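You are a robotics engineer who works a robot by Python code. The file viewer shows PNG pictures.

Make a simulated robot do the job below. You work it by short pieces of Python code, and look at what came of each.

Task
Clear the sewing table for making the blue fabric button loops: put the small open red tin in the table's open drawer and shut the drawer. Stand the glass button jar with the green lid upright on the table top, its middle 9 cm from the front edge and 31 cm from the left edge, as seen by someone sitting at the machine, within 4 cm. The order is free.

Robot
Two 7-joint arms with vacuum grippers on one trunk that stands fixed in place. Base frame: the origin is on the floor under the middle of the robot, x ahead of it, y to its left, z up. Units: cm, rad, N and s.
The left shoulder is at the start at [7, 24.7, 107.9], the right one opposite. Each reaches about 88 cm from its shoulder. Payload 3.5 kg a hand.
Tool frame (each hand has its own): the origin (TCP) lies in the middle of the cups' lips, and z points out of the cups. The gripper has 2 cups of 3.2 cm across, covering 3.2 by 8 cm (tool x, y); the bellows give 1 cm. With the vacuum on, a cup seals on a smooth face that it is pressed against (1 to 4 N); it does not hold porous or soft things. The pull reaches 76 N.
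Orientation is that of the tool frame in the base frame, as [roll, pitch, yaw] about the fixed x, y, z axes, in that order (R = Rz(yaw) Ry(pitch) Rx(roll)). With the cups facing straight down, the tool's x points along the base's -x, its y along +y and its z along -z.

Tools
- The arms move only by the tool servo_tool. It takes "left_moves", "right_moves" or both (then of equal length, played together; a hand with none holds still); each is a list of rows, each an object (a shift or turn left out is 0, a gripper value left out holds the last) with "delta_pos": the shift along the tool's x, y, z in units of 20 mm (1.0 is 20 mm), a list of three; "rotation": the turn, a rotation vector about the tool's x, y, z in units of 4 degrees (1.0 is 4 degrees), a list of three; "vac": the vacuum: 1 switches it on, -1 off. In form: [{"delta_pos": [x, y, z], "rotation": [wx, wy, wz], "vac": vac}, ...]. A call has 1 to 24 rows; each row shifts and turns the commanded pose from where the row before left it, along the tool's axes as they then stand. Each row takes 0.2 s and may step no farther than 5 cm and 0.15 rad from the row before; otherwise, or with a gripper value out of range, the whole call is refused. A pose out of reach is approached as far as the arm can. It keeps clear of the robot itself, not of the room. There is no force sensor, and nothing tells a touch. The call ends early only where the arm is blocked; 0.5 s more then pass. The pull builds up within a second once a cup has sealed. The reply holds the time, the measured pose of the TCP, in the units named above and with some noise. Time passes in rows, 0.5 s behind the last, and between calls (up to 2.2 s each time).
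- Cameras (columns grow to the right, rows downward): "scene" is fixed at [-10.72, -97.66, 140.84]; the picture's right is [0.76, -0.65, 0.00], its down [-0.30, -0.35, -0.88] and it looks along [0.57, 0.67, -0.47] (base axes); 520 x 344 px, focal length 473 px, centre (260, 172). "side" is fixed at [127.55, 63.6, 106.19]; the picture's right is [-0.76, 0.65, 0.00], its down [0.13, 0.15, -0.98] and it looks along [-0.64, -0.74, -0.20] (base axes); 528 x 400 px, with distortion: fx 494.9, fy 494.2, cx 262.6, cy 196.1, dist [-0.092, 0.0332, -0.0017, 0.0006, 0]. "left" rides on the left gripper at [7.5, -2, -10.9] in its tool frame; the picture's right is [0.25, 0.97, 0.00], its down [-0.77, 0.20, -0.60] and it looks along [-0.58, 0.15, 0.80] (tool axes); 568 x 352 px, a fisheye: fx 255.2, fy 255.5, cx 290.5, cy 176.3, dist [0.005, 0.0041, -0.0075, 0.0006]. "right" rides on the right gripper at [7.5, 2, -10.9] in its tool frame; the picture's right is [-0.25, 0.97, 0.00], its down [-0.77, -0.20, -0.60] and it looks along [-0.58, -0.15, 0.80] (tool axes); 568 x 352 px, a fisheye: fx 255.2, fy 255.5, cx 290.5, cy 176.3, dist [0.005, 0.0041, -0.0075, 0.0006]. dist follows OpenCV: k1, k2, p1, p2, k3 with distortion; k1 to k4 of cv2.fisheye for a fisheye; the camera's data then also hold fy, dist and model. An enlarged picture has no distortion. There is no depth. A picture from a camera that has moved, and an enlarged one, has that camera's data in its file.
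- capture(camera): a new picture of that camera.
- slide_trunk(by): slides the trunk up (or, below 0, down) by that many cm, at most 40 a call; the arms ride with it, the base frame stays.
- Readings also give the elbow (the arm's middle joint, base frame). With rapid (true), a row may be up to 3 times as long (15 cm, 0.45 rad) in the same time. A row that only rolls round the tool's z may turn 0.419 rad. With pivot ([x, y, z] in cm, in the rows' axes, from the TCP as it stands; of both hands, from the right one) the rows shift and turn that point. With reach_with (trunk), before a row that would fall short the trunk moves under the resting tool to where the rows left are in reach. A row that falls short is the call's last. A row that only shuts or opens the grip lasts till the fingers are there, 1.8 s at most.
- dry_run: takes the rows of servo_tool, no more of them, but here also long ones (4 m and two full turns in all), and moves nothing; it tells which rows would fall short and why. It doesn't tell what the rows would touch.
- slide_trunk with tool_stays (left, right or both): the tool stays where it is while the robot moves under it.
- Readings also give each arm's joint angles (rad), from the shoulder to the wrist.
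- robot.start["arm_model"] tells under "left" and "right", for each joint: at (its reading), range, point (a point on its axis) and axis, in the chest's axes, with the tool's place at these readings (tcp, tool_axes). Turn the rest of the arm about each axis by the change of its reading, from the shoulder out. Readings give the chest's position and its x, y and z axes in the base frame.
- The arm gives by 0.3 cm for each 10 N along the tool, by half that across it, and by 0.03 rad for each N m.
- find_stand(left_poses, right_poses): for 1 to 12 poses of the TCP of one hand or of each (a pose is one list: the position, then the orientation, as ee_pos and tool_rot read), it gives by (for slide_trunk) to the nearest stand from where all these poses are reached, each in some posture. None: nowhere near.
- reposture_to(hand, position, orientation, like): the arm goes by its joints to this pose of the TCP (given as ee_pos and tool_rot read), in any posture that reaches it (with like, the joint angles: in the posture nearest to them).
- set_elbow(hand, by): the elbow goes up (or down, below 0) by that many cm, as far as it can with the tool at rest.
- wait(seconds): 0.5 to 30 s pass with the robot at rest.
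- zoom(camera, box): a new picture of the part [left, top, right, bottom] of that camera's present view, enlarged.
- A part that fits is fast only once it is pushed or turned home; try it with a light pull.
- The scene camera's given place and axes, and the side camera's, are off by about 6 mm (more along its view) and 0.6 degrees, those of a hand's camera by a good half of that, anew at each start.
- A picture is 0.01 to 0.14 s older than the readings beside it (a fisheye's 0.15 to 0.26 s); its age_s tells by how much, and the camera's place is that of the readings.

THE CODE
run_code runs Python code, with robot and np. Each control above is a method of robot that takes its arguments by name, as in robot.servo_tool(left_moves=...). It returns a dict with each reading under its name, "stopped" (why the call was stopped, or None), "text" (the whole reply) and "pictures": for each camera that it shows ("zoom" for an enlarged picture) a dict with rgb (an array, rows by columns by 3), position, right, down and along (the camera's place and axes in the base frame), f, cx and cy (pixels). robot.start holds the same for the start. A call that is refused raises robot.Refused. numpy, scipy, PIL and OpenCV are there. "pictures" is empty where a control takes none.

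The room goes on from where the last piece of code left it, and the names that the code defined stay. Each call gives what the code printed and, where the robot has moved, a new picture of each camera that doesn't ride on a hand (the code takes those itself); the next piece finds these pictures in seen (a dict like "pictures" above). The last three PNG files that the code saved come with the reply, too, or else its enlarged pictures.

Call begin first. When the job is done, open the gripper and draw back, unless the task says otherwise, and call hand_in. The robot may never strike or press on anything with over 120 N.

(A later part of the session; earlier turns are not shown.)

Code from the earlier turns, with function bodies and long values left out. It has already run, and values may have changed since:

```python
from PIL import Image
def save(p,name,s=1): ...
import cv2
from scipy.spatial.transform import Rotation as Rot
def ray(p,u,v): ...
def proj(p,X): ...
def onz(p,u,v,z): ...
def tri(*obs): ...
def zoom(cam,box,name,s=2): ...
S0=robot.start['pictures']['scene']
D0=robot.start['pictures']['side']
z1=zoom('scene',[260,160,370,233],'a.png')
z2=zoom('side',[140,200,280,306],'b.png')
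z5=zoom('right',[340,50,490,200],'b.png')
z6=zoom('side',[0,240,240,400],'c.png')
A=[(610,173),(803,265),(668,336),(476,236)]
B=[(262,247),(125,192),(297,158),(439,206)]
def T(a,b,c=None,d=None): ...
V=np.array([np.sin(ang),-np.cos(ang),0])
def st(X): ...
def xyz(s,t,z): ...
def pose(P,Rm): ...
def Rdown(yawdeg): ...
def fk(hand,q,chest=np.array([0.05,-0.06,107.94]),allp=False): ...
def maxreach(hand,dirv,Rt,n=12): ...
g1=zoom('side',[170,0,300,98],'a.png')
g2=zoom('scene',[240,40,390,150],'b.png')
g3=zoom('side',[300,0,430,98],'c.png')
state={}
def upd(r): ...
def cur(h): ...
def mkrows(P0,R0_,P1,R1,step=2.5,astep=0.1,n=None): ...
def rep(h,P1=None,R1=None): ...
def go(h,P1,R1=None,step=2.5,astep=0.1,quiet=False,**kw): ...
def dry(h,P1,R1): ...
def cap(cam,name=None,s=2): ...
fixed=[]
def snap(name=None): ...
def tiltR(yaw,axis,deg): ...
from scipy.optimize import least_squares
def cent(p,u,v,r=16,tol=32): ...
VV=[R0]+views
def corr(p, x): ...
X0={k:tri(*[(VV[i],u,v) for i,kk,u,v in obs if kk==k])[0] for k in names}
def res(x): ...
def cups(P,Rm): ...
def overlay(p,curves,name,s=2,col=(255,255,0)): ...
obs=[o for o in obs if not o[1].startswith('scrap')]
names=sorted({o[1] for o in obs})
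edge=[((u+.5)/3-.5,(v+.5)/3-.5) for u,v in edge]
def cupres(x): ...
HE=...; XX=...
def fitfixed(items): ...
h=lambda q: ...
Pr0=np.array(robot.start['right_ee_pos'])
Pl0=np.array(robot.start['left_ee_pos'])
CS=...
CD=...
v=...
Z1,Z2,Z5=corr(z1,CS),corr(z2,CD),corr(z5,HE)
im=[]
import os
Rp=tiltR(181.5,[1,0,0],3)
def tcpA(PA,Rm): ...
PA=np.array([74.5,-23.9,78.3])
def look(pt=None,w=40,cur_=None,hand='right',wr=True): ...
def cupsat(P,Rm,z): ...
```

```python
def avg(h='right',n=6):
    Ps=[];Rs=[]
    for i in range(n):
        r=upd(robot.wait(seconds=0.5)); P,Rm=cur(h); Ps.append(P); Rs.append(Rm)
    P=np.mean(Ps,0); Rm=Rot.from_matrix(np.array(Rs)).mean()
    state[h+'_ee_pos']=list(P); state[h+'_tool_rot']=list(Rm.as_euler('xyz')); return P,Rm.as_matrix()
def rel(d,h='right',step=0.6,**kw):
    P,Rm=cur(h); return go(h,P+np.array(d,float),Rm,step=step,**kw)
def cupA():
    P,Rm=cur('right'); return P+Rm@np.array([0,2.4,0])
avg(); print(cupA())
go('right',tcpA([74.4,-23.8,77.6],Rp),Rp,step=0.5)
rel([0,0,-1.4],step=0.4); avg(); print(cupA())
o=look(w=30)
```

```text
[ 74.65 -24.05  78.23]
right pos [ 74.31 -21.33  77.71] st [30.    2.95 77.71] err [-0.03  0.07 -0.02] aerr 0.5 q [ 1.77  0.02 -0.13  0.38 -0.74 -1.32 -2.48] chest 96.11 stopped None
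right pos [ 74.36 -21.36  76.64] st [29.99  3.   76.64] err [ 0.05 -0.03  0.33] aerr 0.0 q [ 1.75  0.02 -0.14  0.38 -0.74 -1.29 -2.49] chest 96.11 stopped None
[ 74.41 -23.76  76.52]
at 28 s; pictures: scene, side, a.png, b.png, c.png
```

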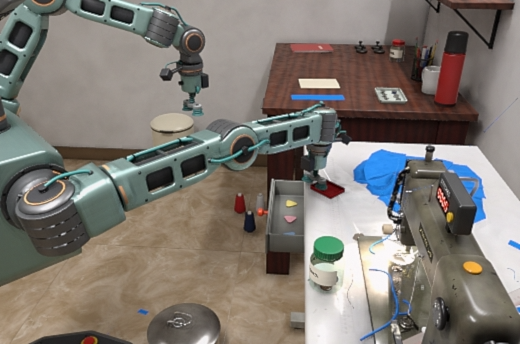

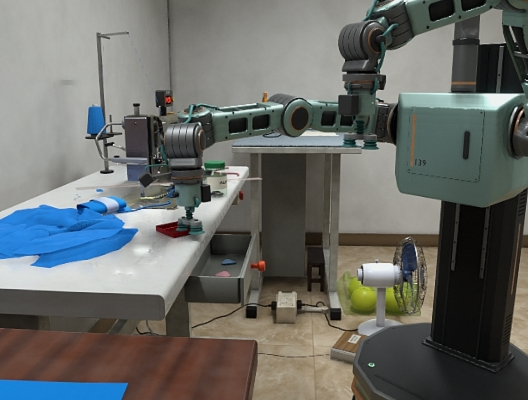

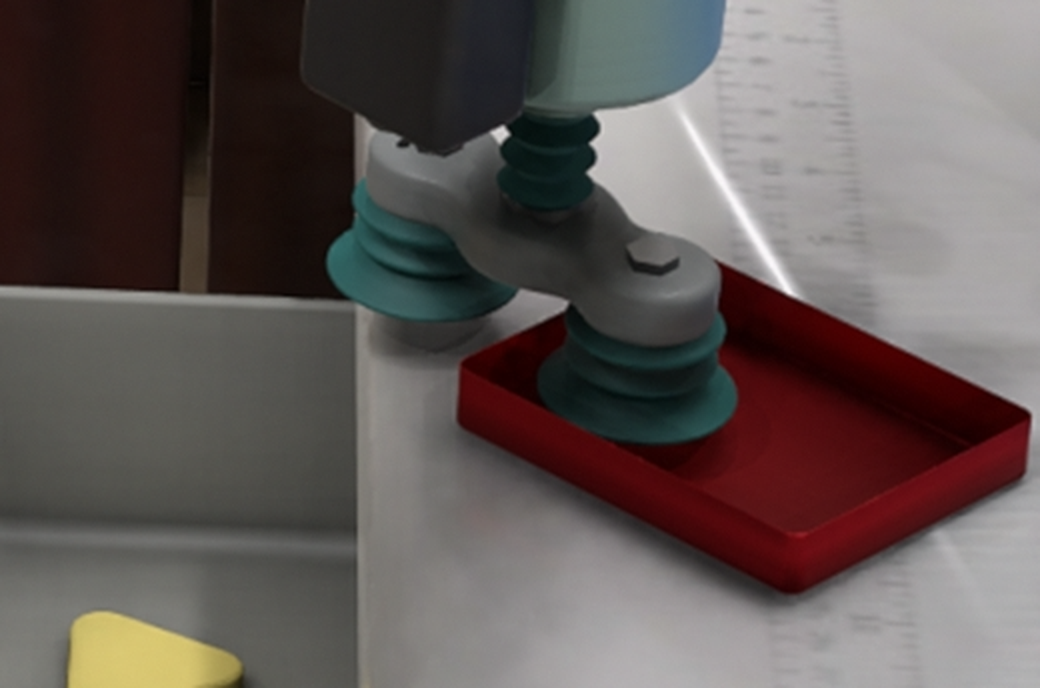

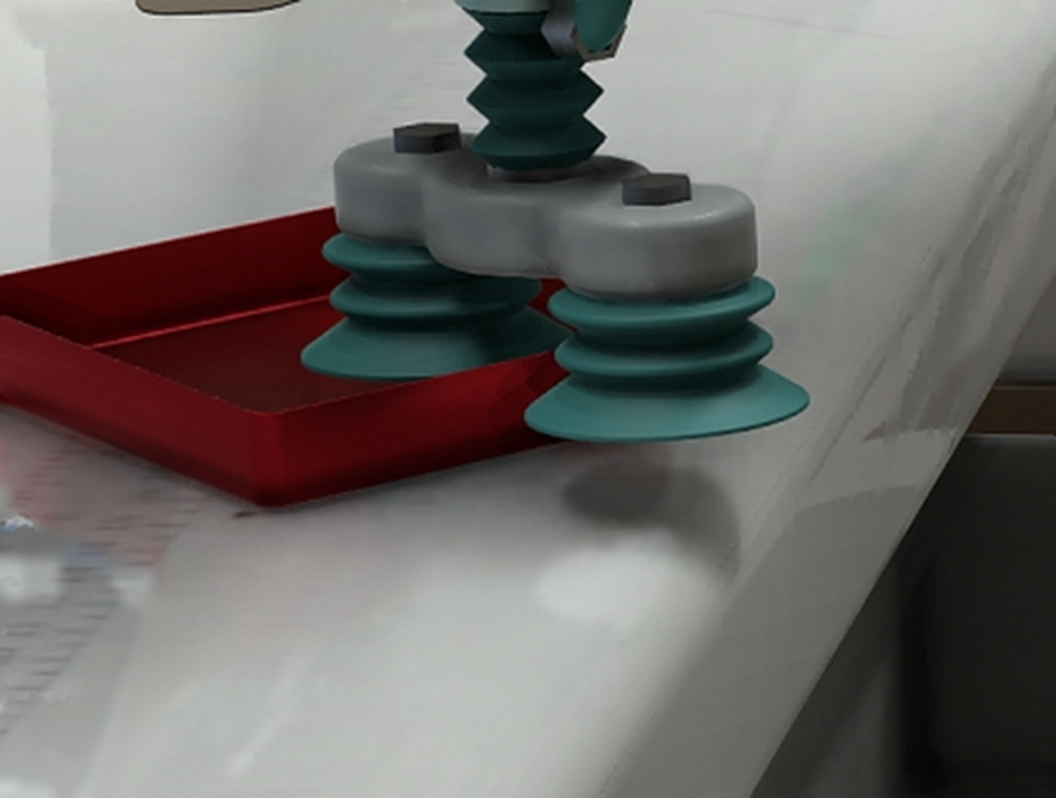

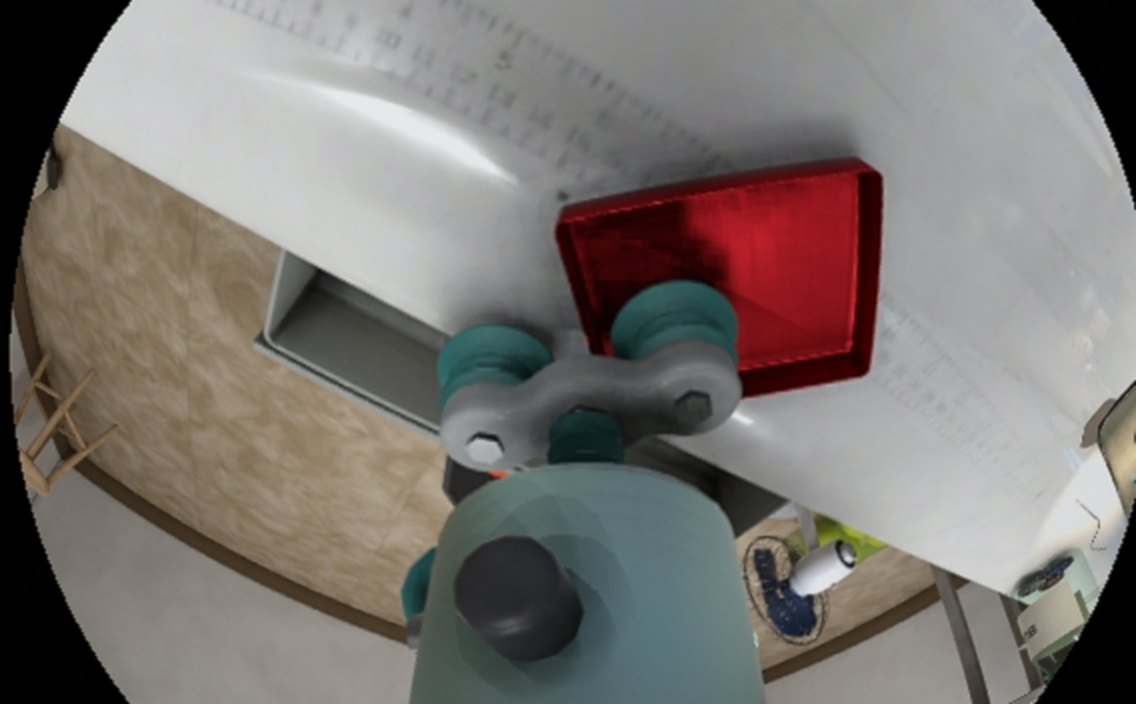

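```python
def vac(on,h='right',n=6):
    r=upd(robot.servo_tool(**{h+'_moves':[{'vac':1 if on else -1}]+[{}]*(n-1)})); return r
r=vac(True); print(r['text']); rep('right')
rel([0,0,1.5],step=0.3); avg(n=3); print(cupA())
o=look(w=34)
```

```text
time_s: 29.2
left_ee_pos: [53.69, 5.45, 94.78]
left_tool_rot: [3.141, 0.0, 3.141]
left_joint angles: [2.628, -0.082, 0.553, 1.538, 0.433, -1.084, 0.14]
left_elbow: [26.36, 20.01, 125.97]
right_ee_pos: [74.35, -21.35, 76.63]
right_tool_rot: [-3.091, -0.009, 0.023]
right_joint angles: [1.747, 0.017, -0.14, 0.38, -0.742, -1.293, -2.487]
right_elbow: [42.42, -25.38, 99.47]
right joints allow a turn about the tool's z of: [6.283, -0.524]
trunk travel left (down, up): [-45.5, 38.5]
chest position: [-0.02, -0.02, 96.11]
chest axes: [[1.0, 0.0, 0.0001], [0.0, 1.0, -0.0001], [-0.0001, 0.0001, 1.0]]
right pos [ 74.35 -21.35  76.63] st [29.99  2.99 76.63] q [ 1.75  0.02 -0.14  0.38 -0.74 -1.29 -2.49] chest 96.11 stopped None
right pos [ 74.35 -21.45  77.88] st [30.06  3.06 77.88] err [ 0.   -0.1  -0.25] aerr 0.2 q [ 1.77  0.02 -0.12  0.38 -0.73 -1.32 -2.49] chest 96.1 stopped None
[ 74.41 -23.82  77.76]
at 33 s; pictures: scene, side, a.png, b.png, c.png
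```

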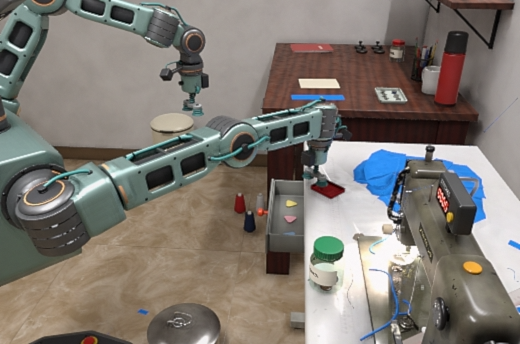

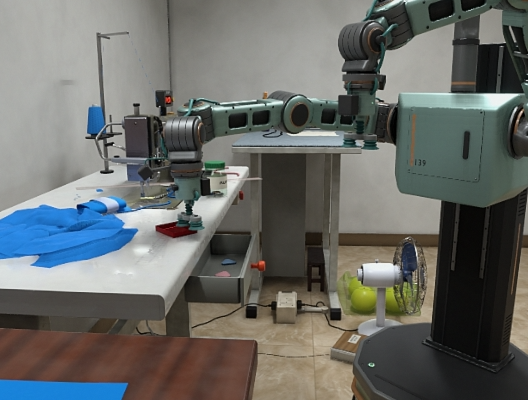

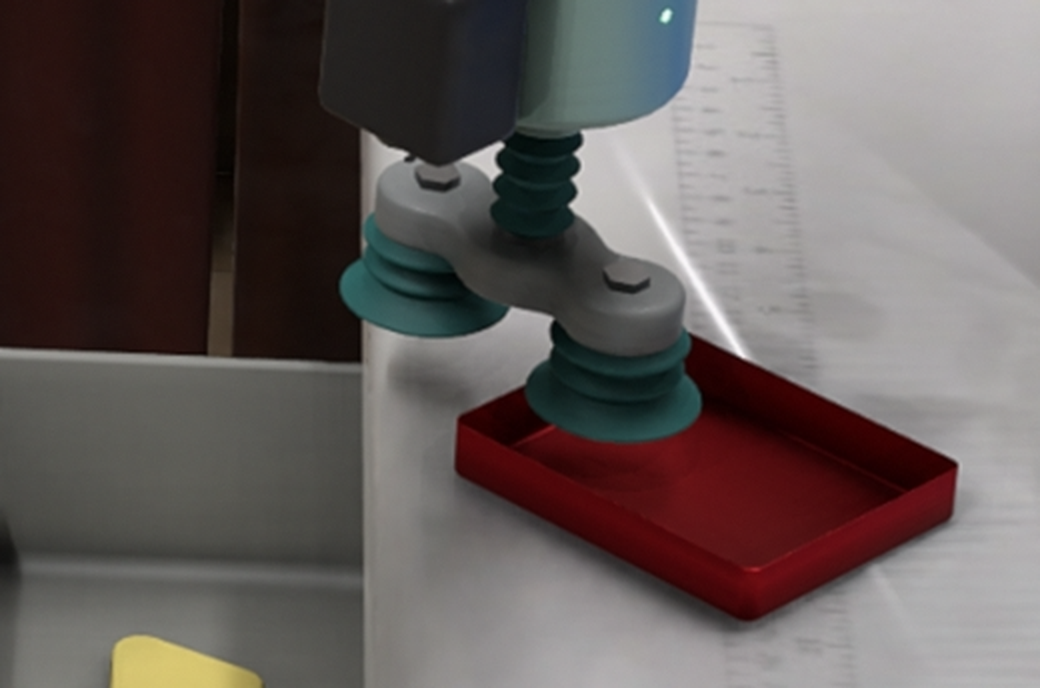

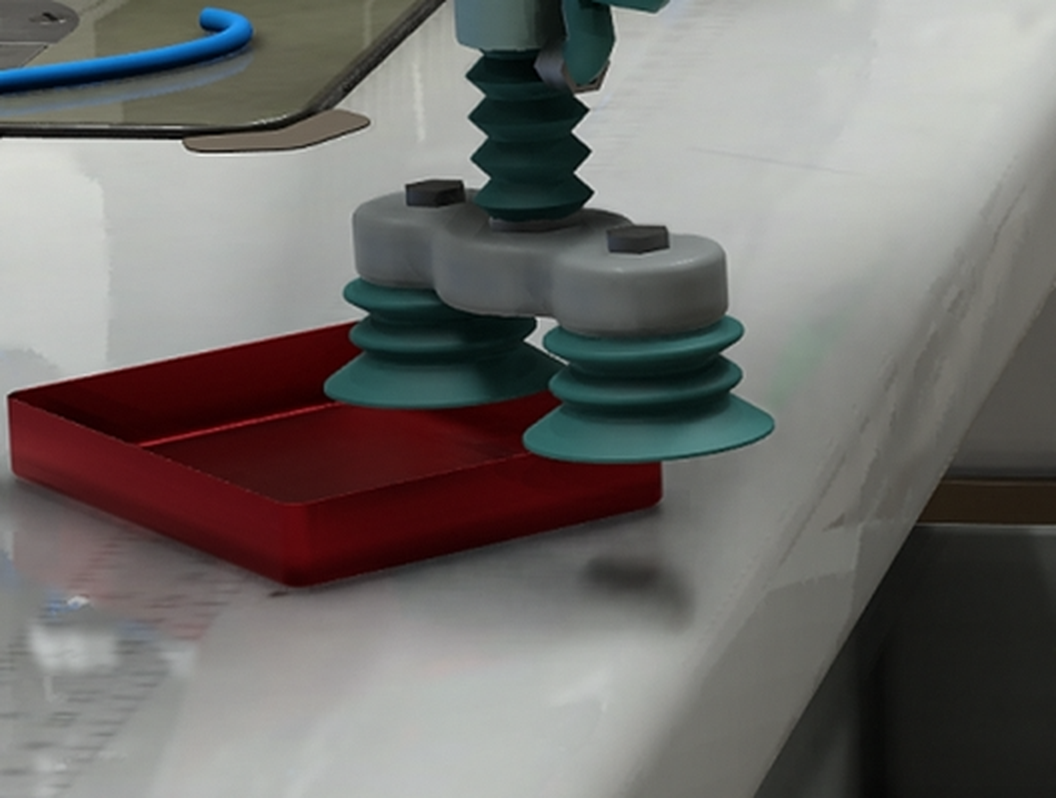

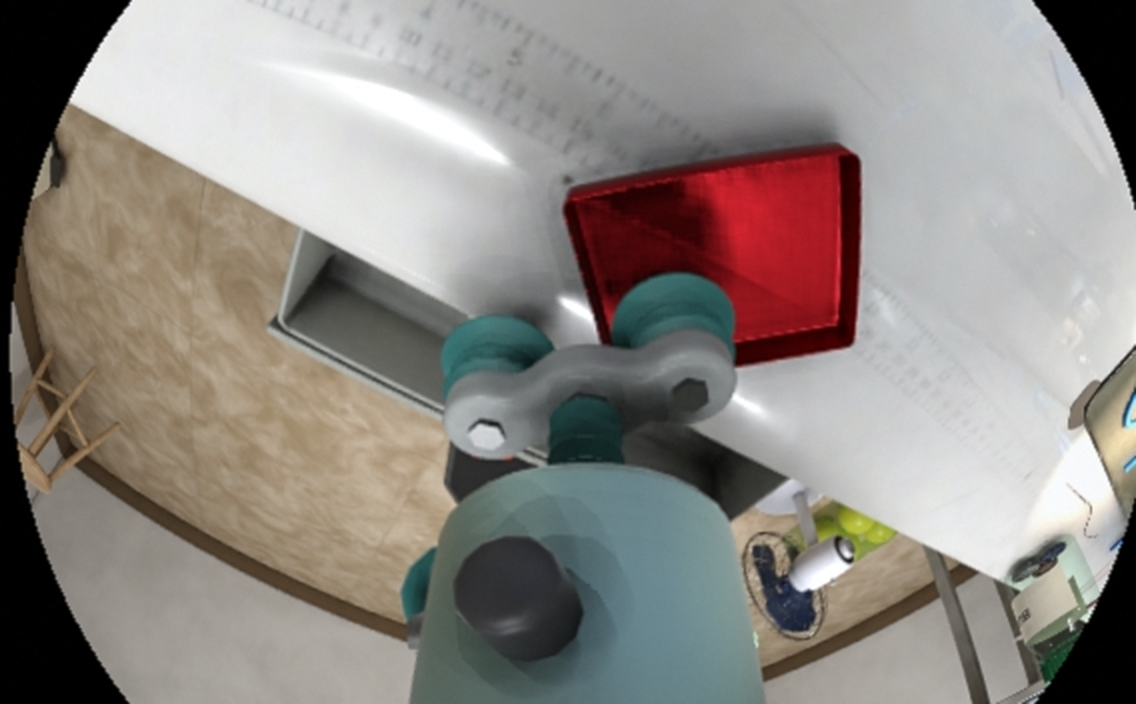

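```python
vac(False,n=2)
Rp=tiltR(181.5,[1,0,0],1)
avg(n=3)
go('right',tcpA([74.8,-23.95,77.7],Rp),Rp,step=0.5); avg(n=4); print(cupA())
z0=cupA()[2]
for i,dz in enumerate([0.9,0.3,0.3,0.3,0.2]):
    rel([0,0,-dz],step=0.3,quiet=True); z0-=dz; avg(n=3); print(round(z0,2),cupA(),state['right_tool_rot'])
o=look(w=30)
```

```text
right pos [ 74.77 -21.44  77.77] st [29.75  3.35 77.77] err [0.03 0.11 0.03] aerr 0.4 q [ 1.74  0.01 -0.1   0.33 -0.66 -1.37 -2.55] chest 96.11 stopped None
[ 74.84 -23.84  77.74]
76.84 [ 74.7  -23.91  76.95] [np.float64(-3.12), np.float64(-0.0040000000000000036), np.float64(0.025666666567901286)]
76.54 [ 74.8  -23.75  76.72] [np.float64(-3.12), np.float64(-0.0040000000000000036), np.float64(0.026999999999999913)]
76.24 [ 74.74 -23.74  76.35] [np.float64(-3.12), np.float64(-0.0040000000000000036), np.float64(0.026999999999999913)]
75.94 [ 74.8  -23.81  76.21] [np.float64(-3.12), np.float64(-0.005999999999999783), np.float64(0.026999999999999913)]
75.74 [ 74.79 -23.87  75.77] [np.float64(-3.12), np.float64(-0.0040000000000000036), np.float64(0.025000000000000133)]
at 50 s; pictures: scene, side, a.png, b.png, c.png
```

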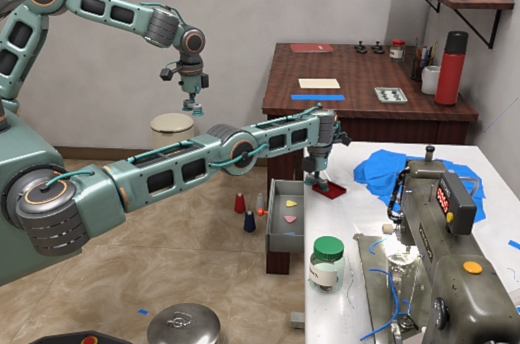

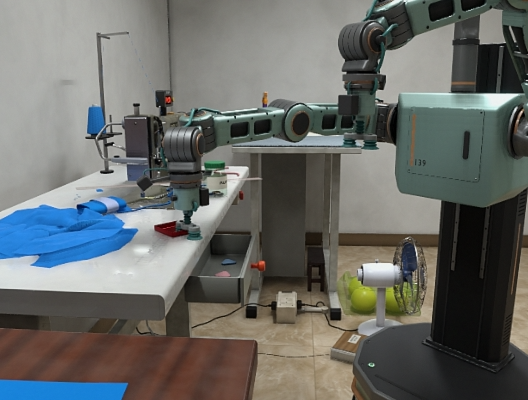

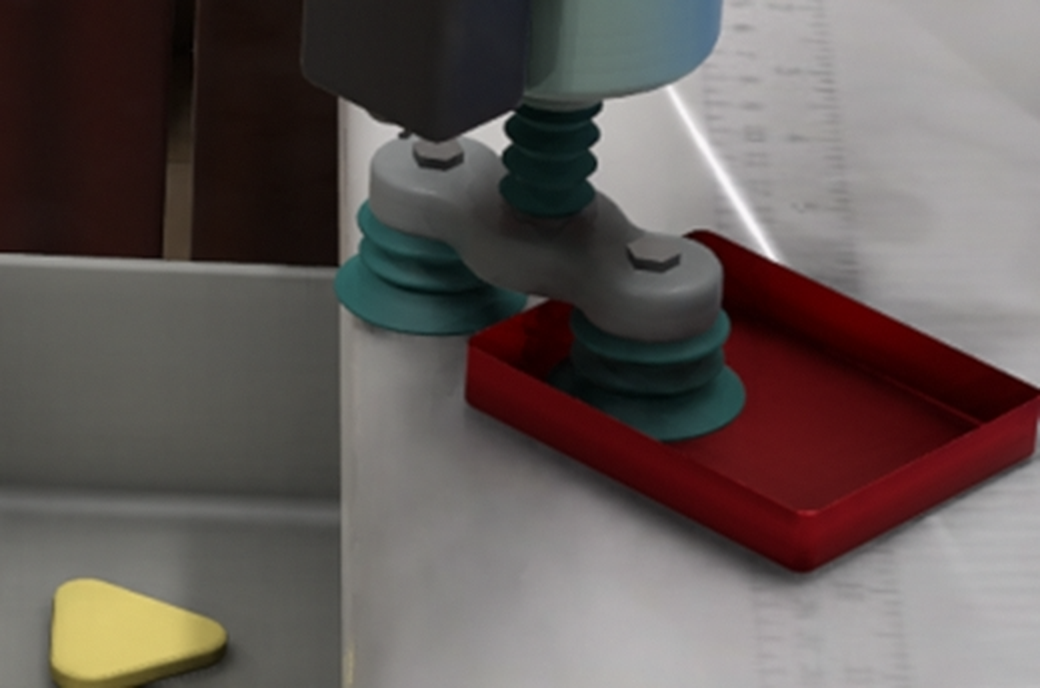

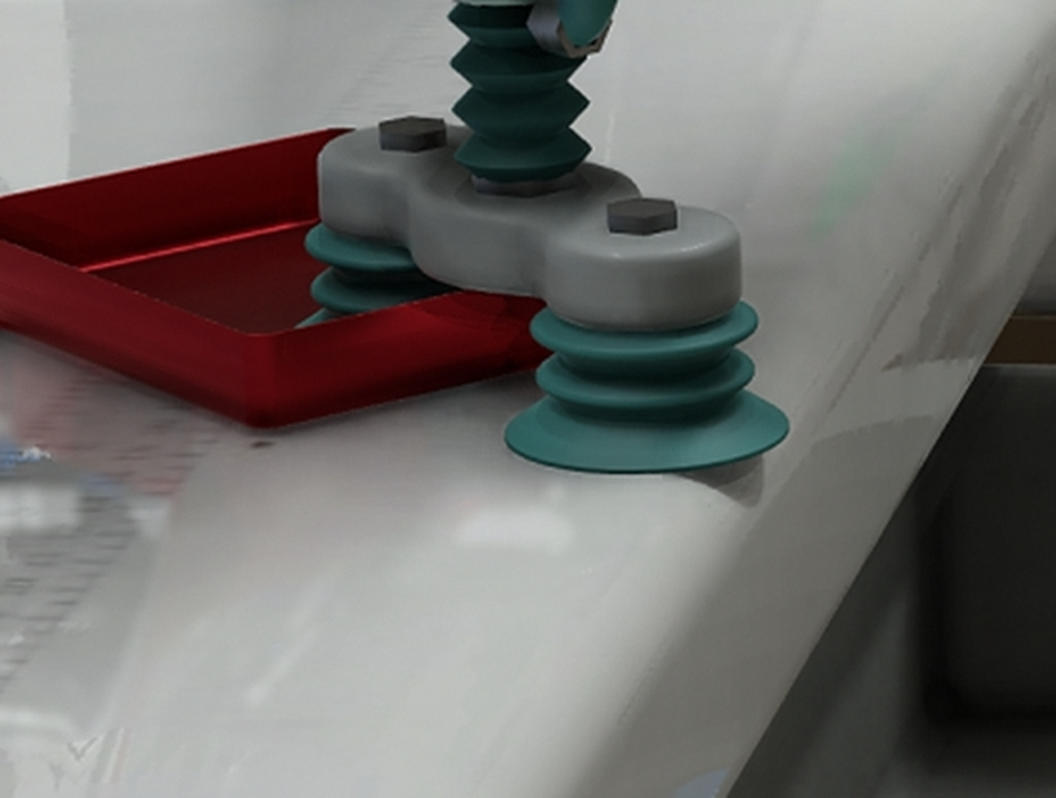

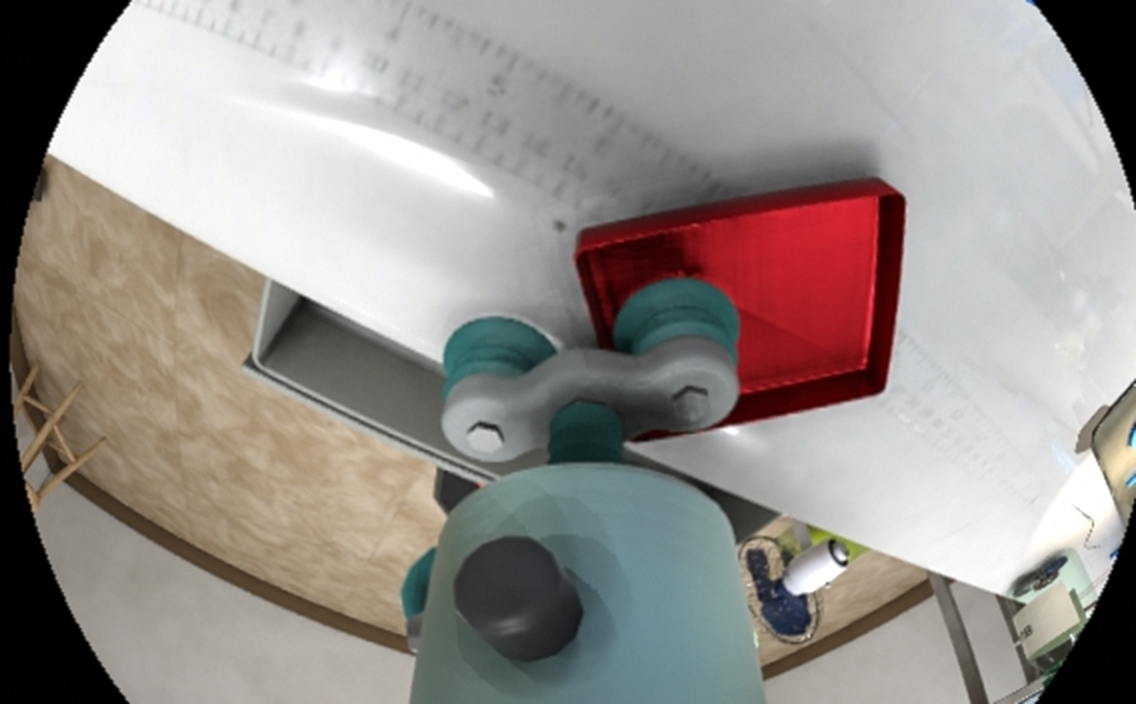

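```python
rel([-0.55,0.7,0.05],step=0.2); avg(n=3); print(cupA())
rel([0,0,-0.35],step=0.2); avg(n=3); print(cupA())
vac(True,n=8); avg(n=2); print(cupA())
za=cupA()[2]
for dz in (0.5,0.4):
    rel([0,0,dz],step=0.2,quiet=True); za+=dz; avg(n=3); print(round(za,2),cupA(),np.array(state['right_tool_rot']))
o=look(w=34)
```

```text
right pos [ 74.19 -20.74  75.84] st [29.67  2.44 75.84] err [ 0.01  0.03 -0.04] aerr 0.1 q [ 1.74 -0.01 -0.17  0.39 -0.74 -1.28 -2.47] chest 96.11 stopped None
[ 74.26 -23.15  75.8 ]
right pos [ 74.16 -20.81  75.73] st [29.74  2.47 75.73] err [-0.04 -0.06  0.23] aerr 0.1 q [ 1.74 -0.01 -0.17  0.39 -0.74 -1.28 -2.47] chest 95.97 stopped None
[ 74.21 -23.21  75.68]
[ 74.22 -23.23  75.65]
76.15 [ 74.19 -23.21  75.72] [-3.13 -0.    0.02]
76.55 [ 74.21 -23.22  75.92] [-3.13 -0.    0.03]
at 63 s; pictures: scene, side, a.png, b.png, c.png
```

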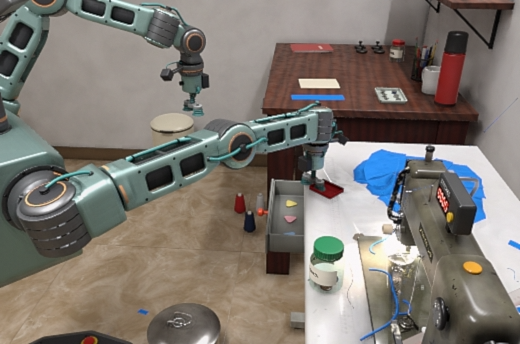

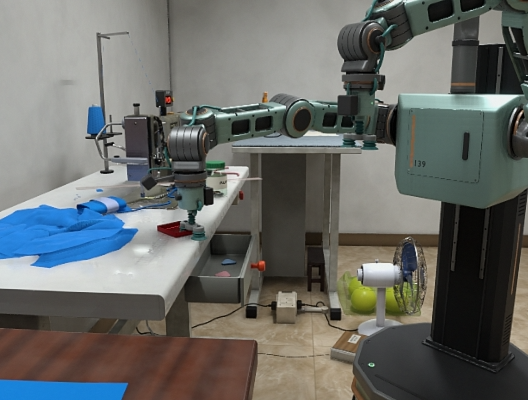

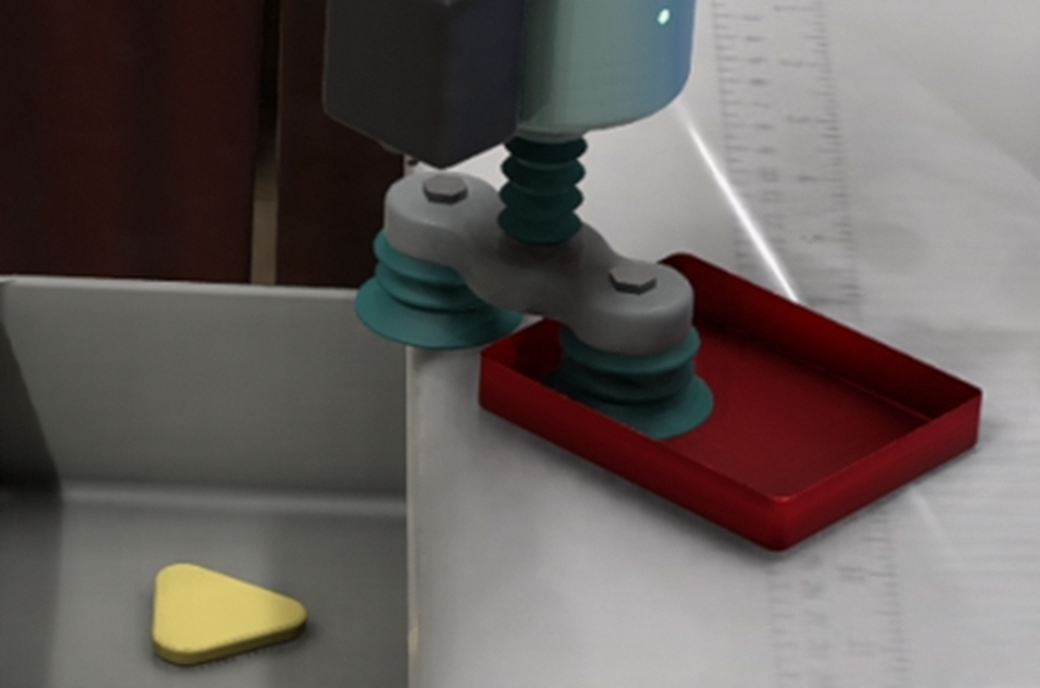

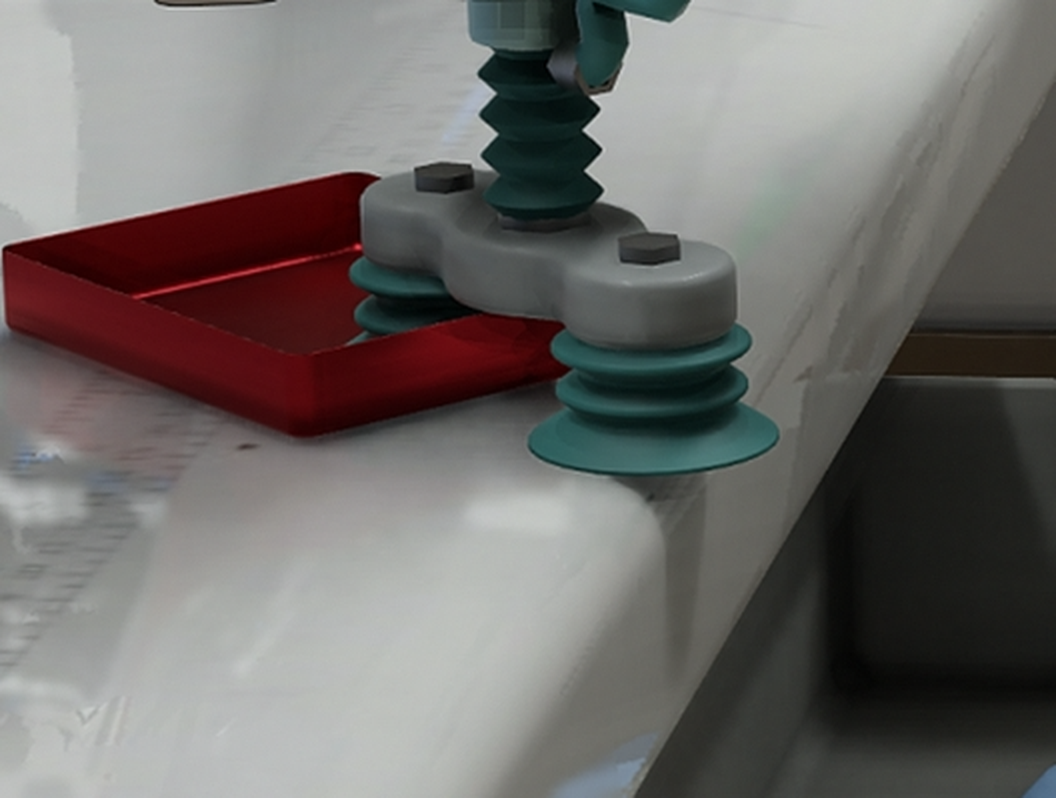

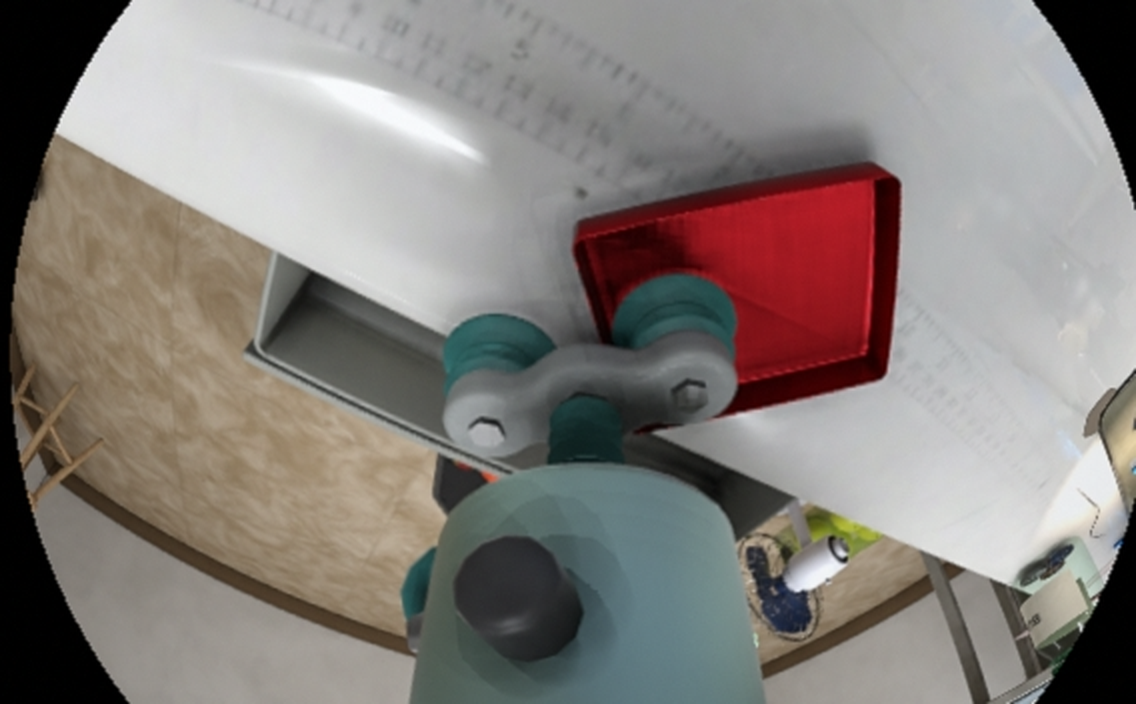

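```python
za=cupA()[2]
for dz in (0.5,1.0):
    rel([0,0,dz],step=0.2,quiet=True); za+=dz; avg(n=3); print(round(za,2),cupA(),np.array(state['right_tool_rot']))
    if za-cupA()[2]>0.35: print('held back'); break
o=look(w=34)
```

```text
76.45 [ 74.39 -23.18  76.06] [-3.13  0.    0.03]
held back
at 66 s; pictures: scene, side, a.png, b.png, c.png
```

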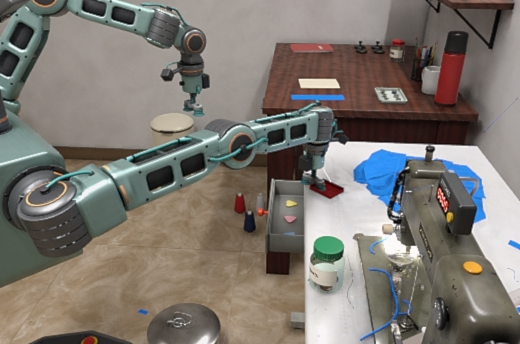

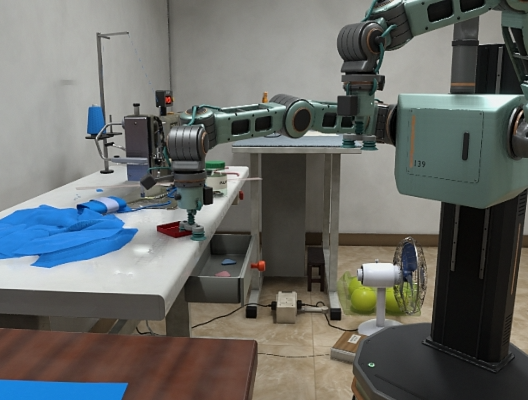

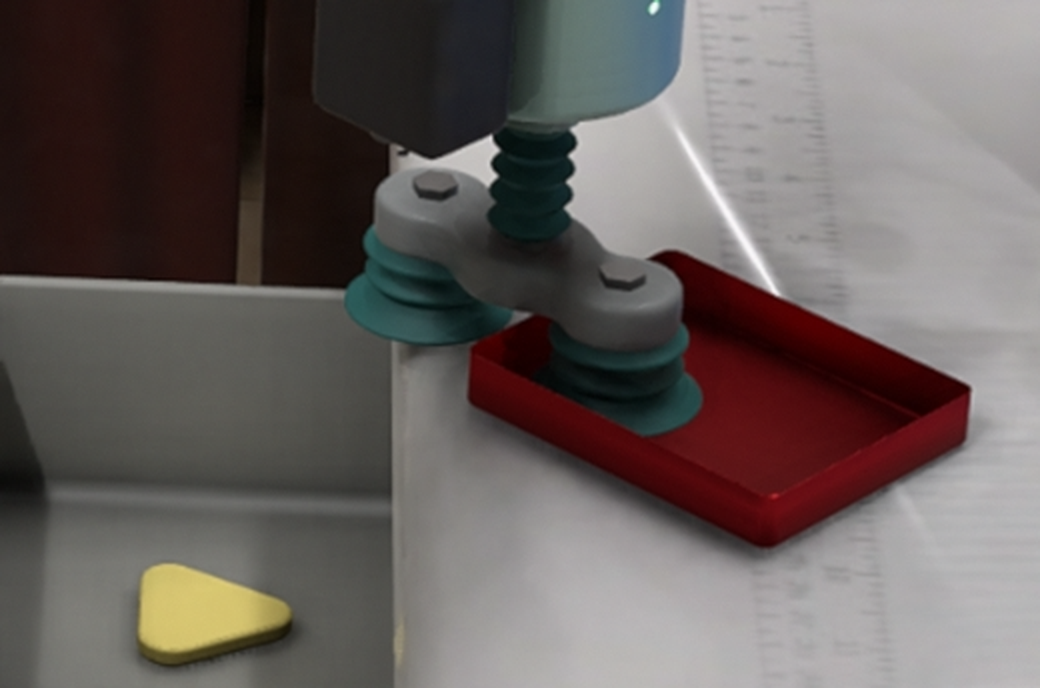

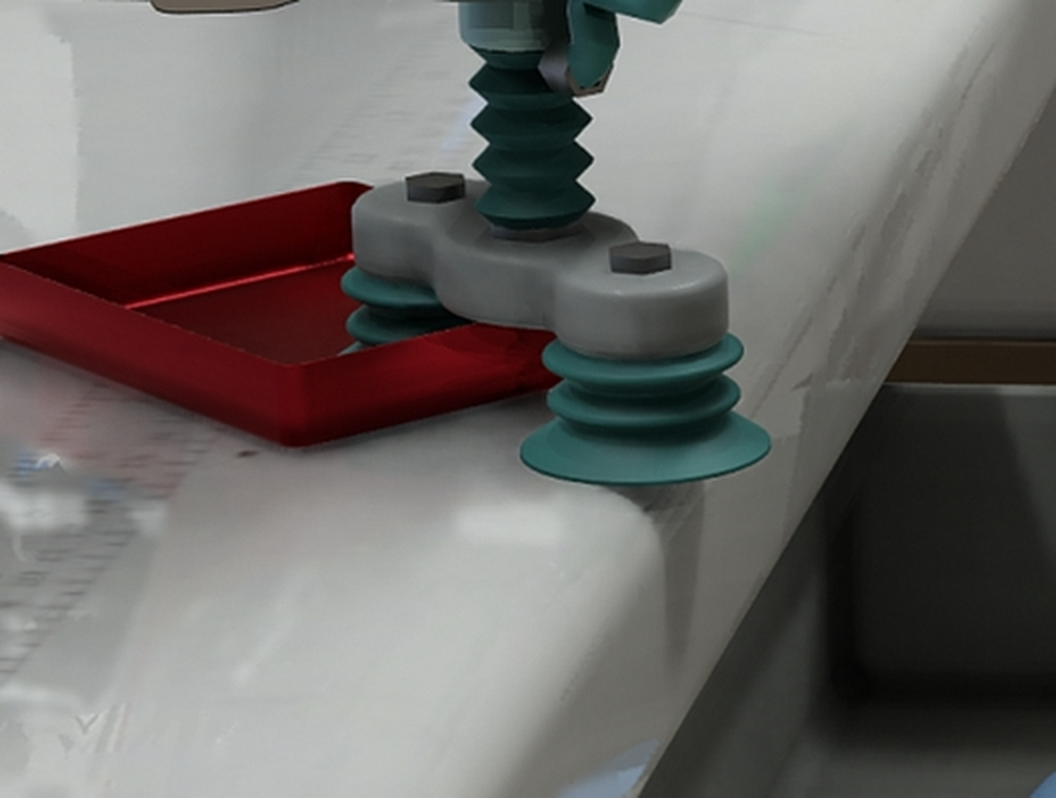

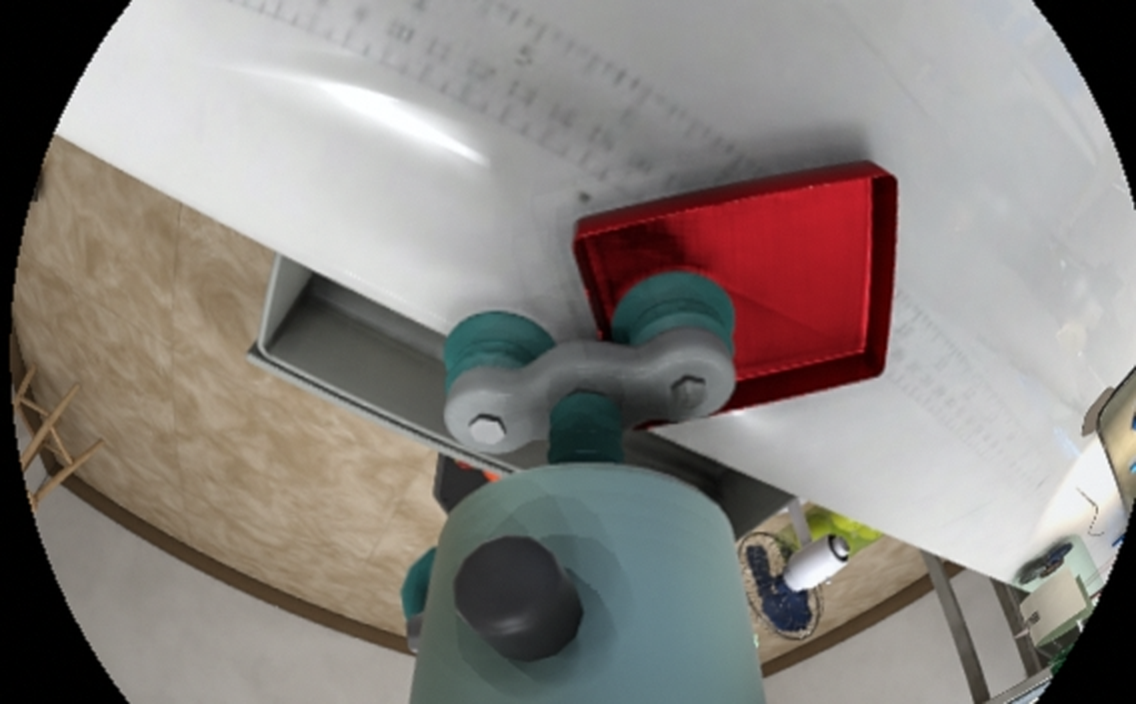

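```python
rel([0,0,-0.65],step=0.25); vac(False,n=6); avg(n=4); print(cupA())
o=look(w=34,wr=False)
d=-V*1.2; rel(d,step=0.2); avg(n=3); print(cupA(),st(cupA()))
d=-V*1.2; rel(d,step=0.2); avg(n=3); print(cupA(),st(cupA()))
o=look(w=34)
```

```text
right pos [ 74.33 -20.79  76.07] st [29.6   2.58 76.07] err [ 0.   -0.01  0.63] aerr 0.3 q [ 1.75 -0.01 -0.17  0.38 -0.73 -1.3  -2.47] chest 95.92 stopped None
[ 74.23 -23.28  76.29]
right pos [ 73.29 -19.98  76.28] st [29.76  1.27 76.28] err [-0.03  0.05 -0.06] aerr 0.1 q [ 1.78 -0.03 -0.23  0.44 -0.84 -1.24 -2.37] chest 95.74 stopped None
[ 73.35 -22.39  76.22] [31.43  3.01 76.22]
right pos [ 72.54 -19.26  76.37] st [29.78  0.23 76.37] err [ 0.1  -0.11  0.11] aerr 0.2 q [ 1.82 -0.06 -0.3   0.52 -0.92 -1.16 -2.31] chest 95.74 stopped None
[ 72.61 -21.65  76.31] [31.43  1.96 76.31]
at 78 s; pictures: scene, side, a.png, b.png, c.png
```

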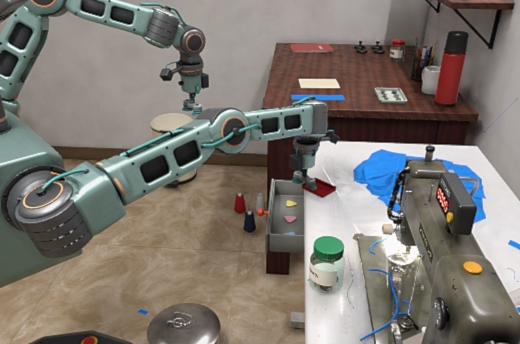

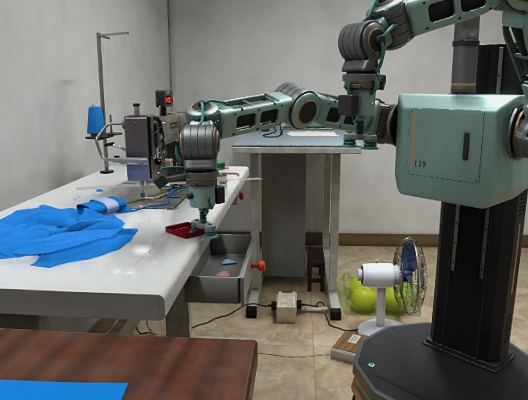

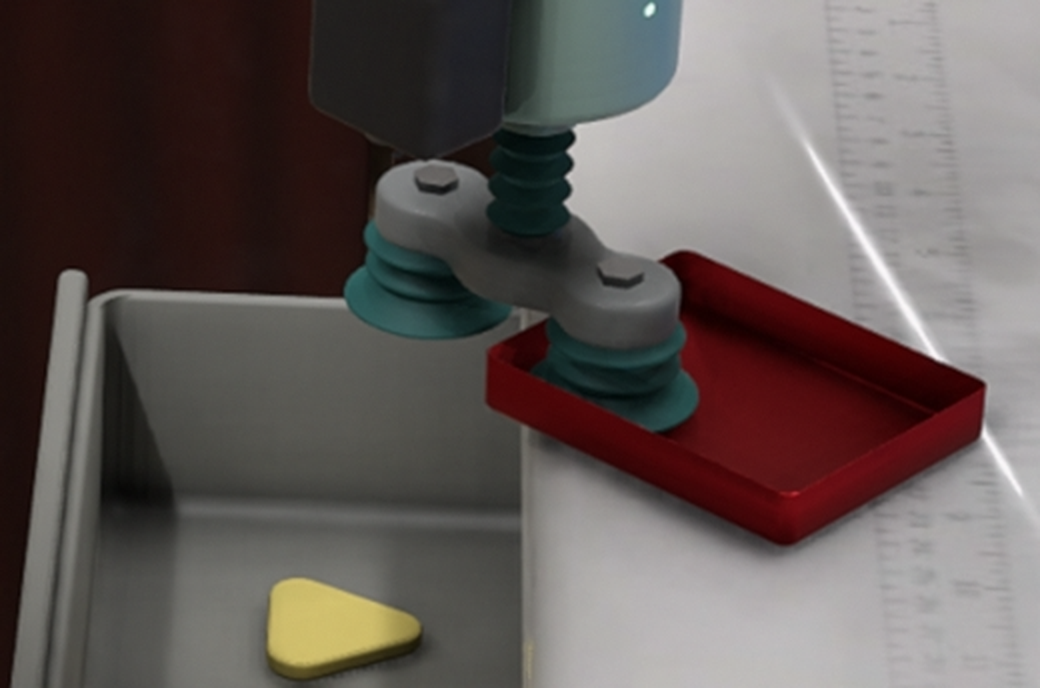

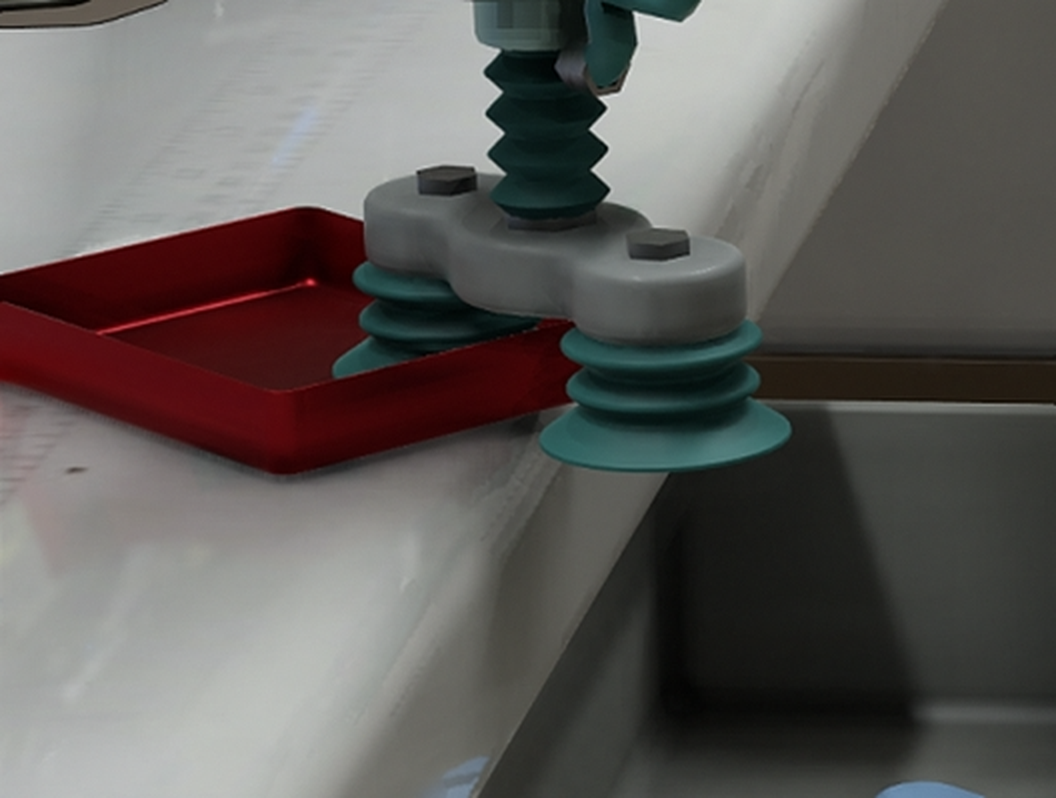

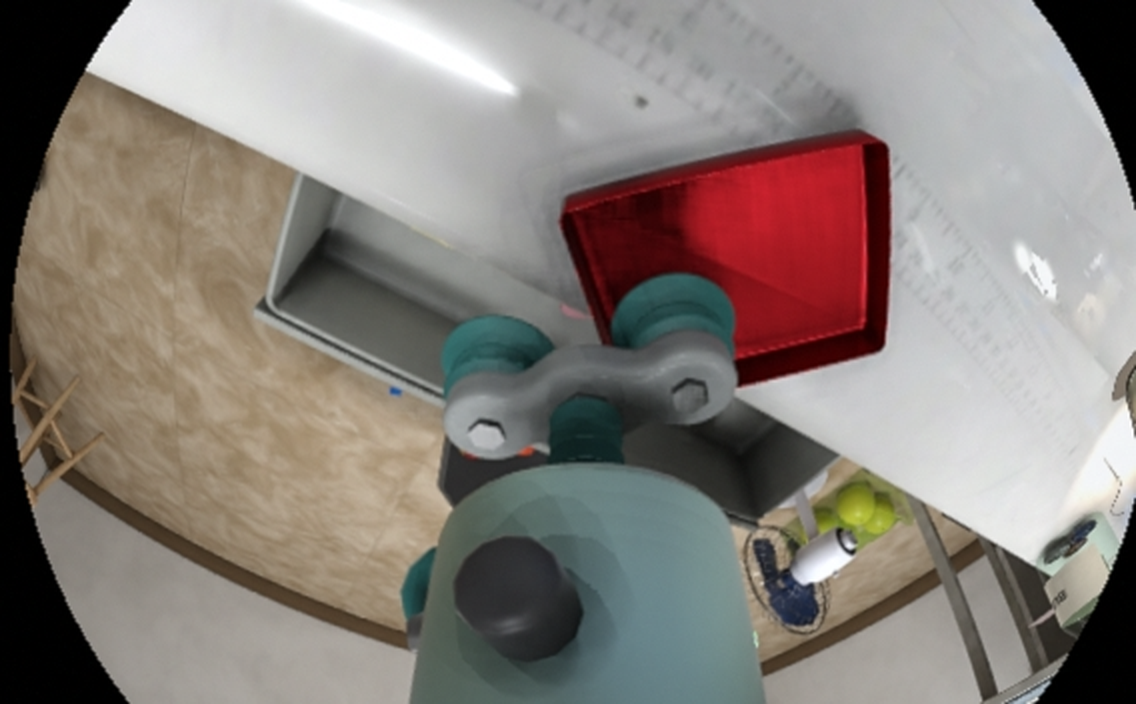

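```python
vac(True,n=1)
rel([0,0,-0.75],step=0.2); avg(n=4); print(cupA())
za=cupA()[2]
for dz in (0.6,0.6,0.8):
    rel([0,0,dz],step=0.2,quiet=True); za+=dz; avg(n=3); print(round(za,2),cupA(),np.array(state['right_tool_rot']))
    if za-cupA()[2]>0.6: print('held back'); break
o=look(w=34)
```

```text
right pos [ 72.34 -19.05  76.1 ] st [29.78 -0.06 76.1 ] err [-0.2   0.08  0.49] aerr 0.7 q [ 1.81 -0.08 -0.33  0.52 -0.92 -1.15 -2.3 ] chest 95.94 stopped None
[ 72.58 -21.45  75.94]
76.54 [ 72.55 -21.45  75.89] [-3.14  0.    0.03]
held back
at 84 s; pictures: scene, side, a.png, b.png, c.png
```

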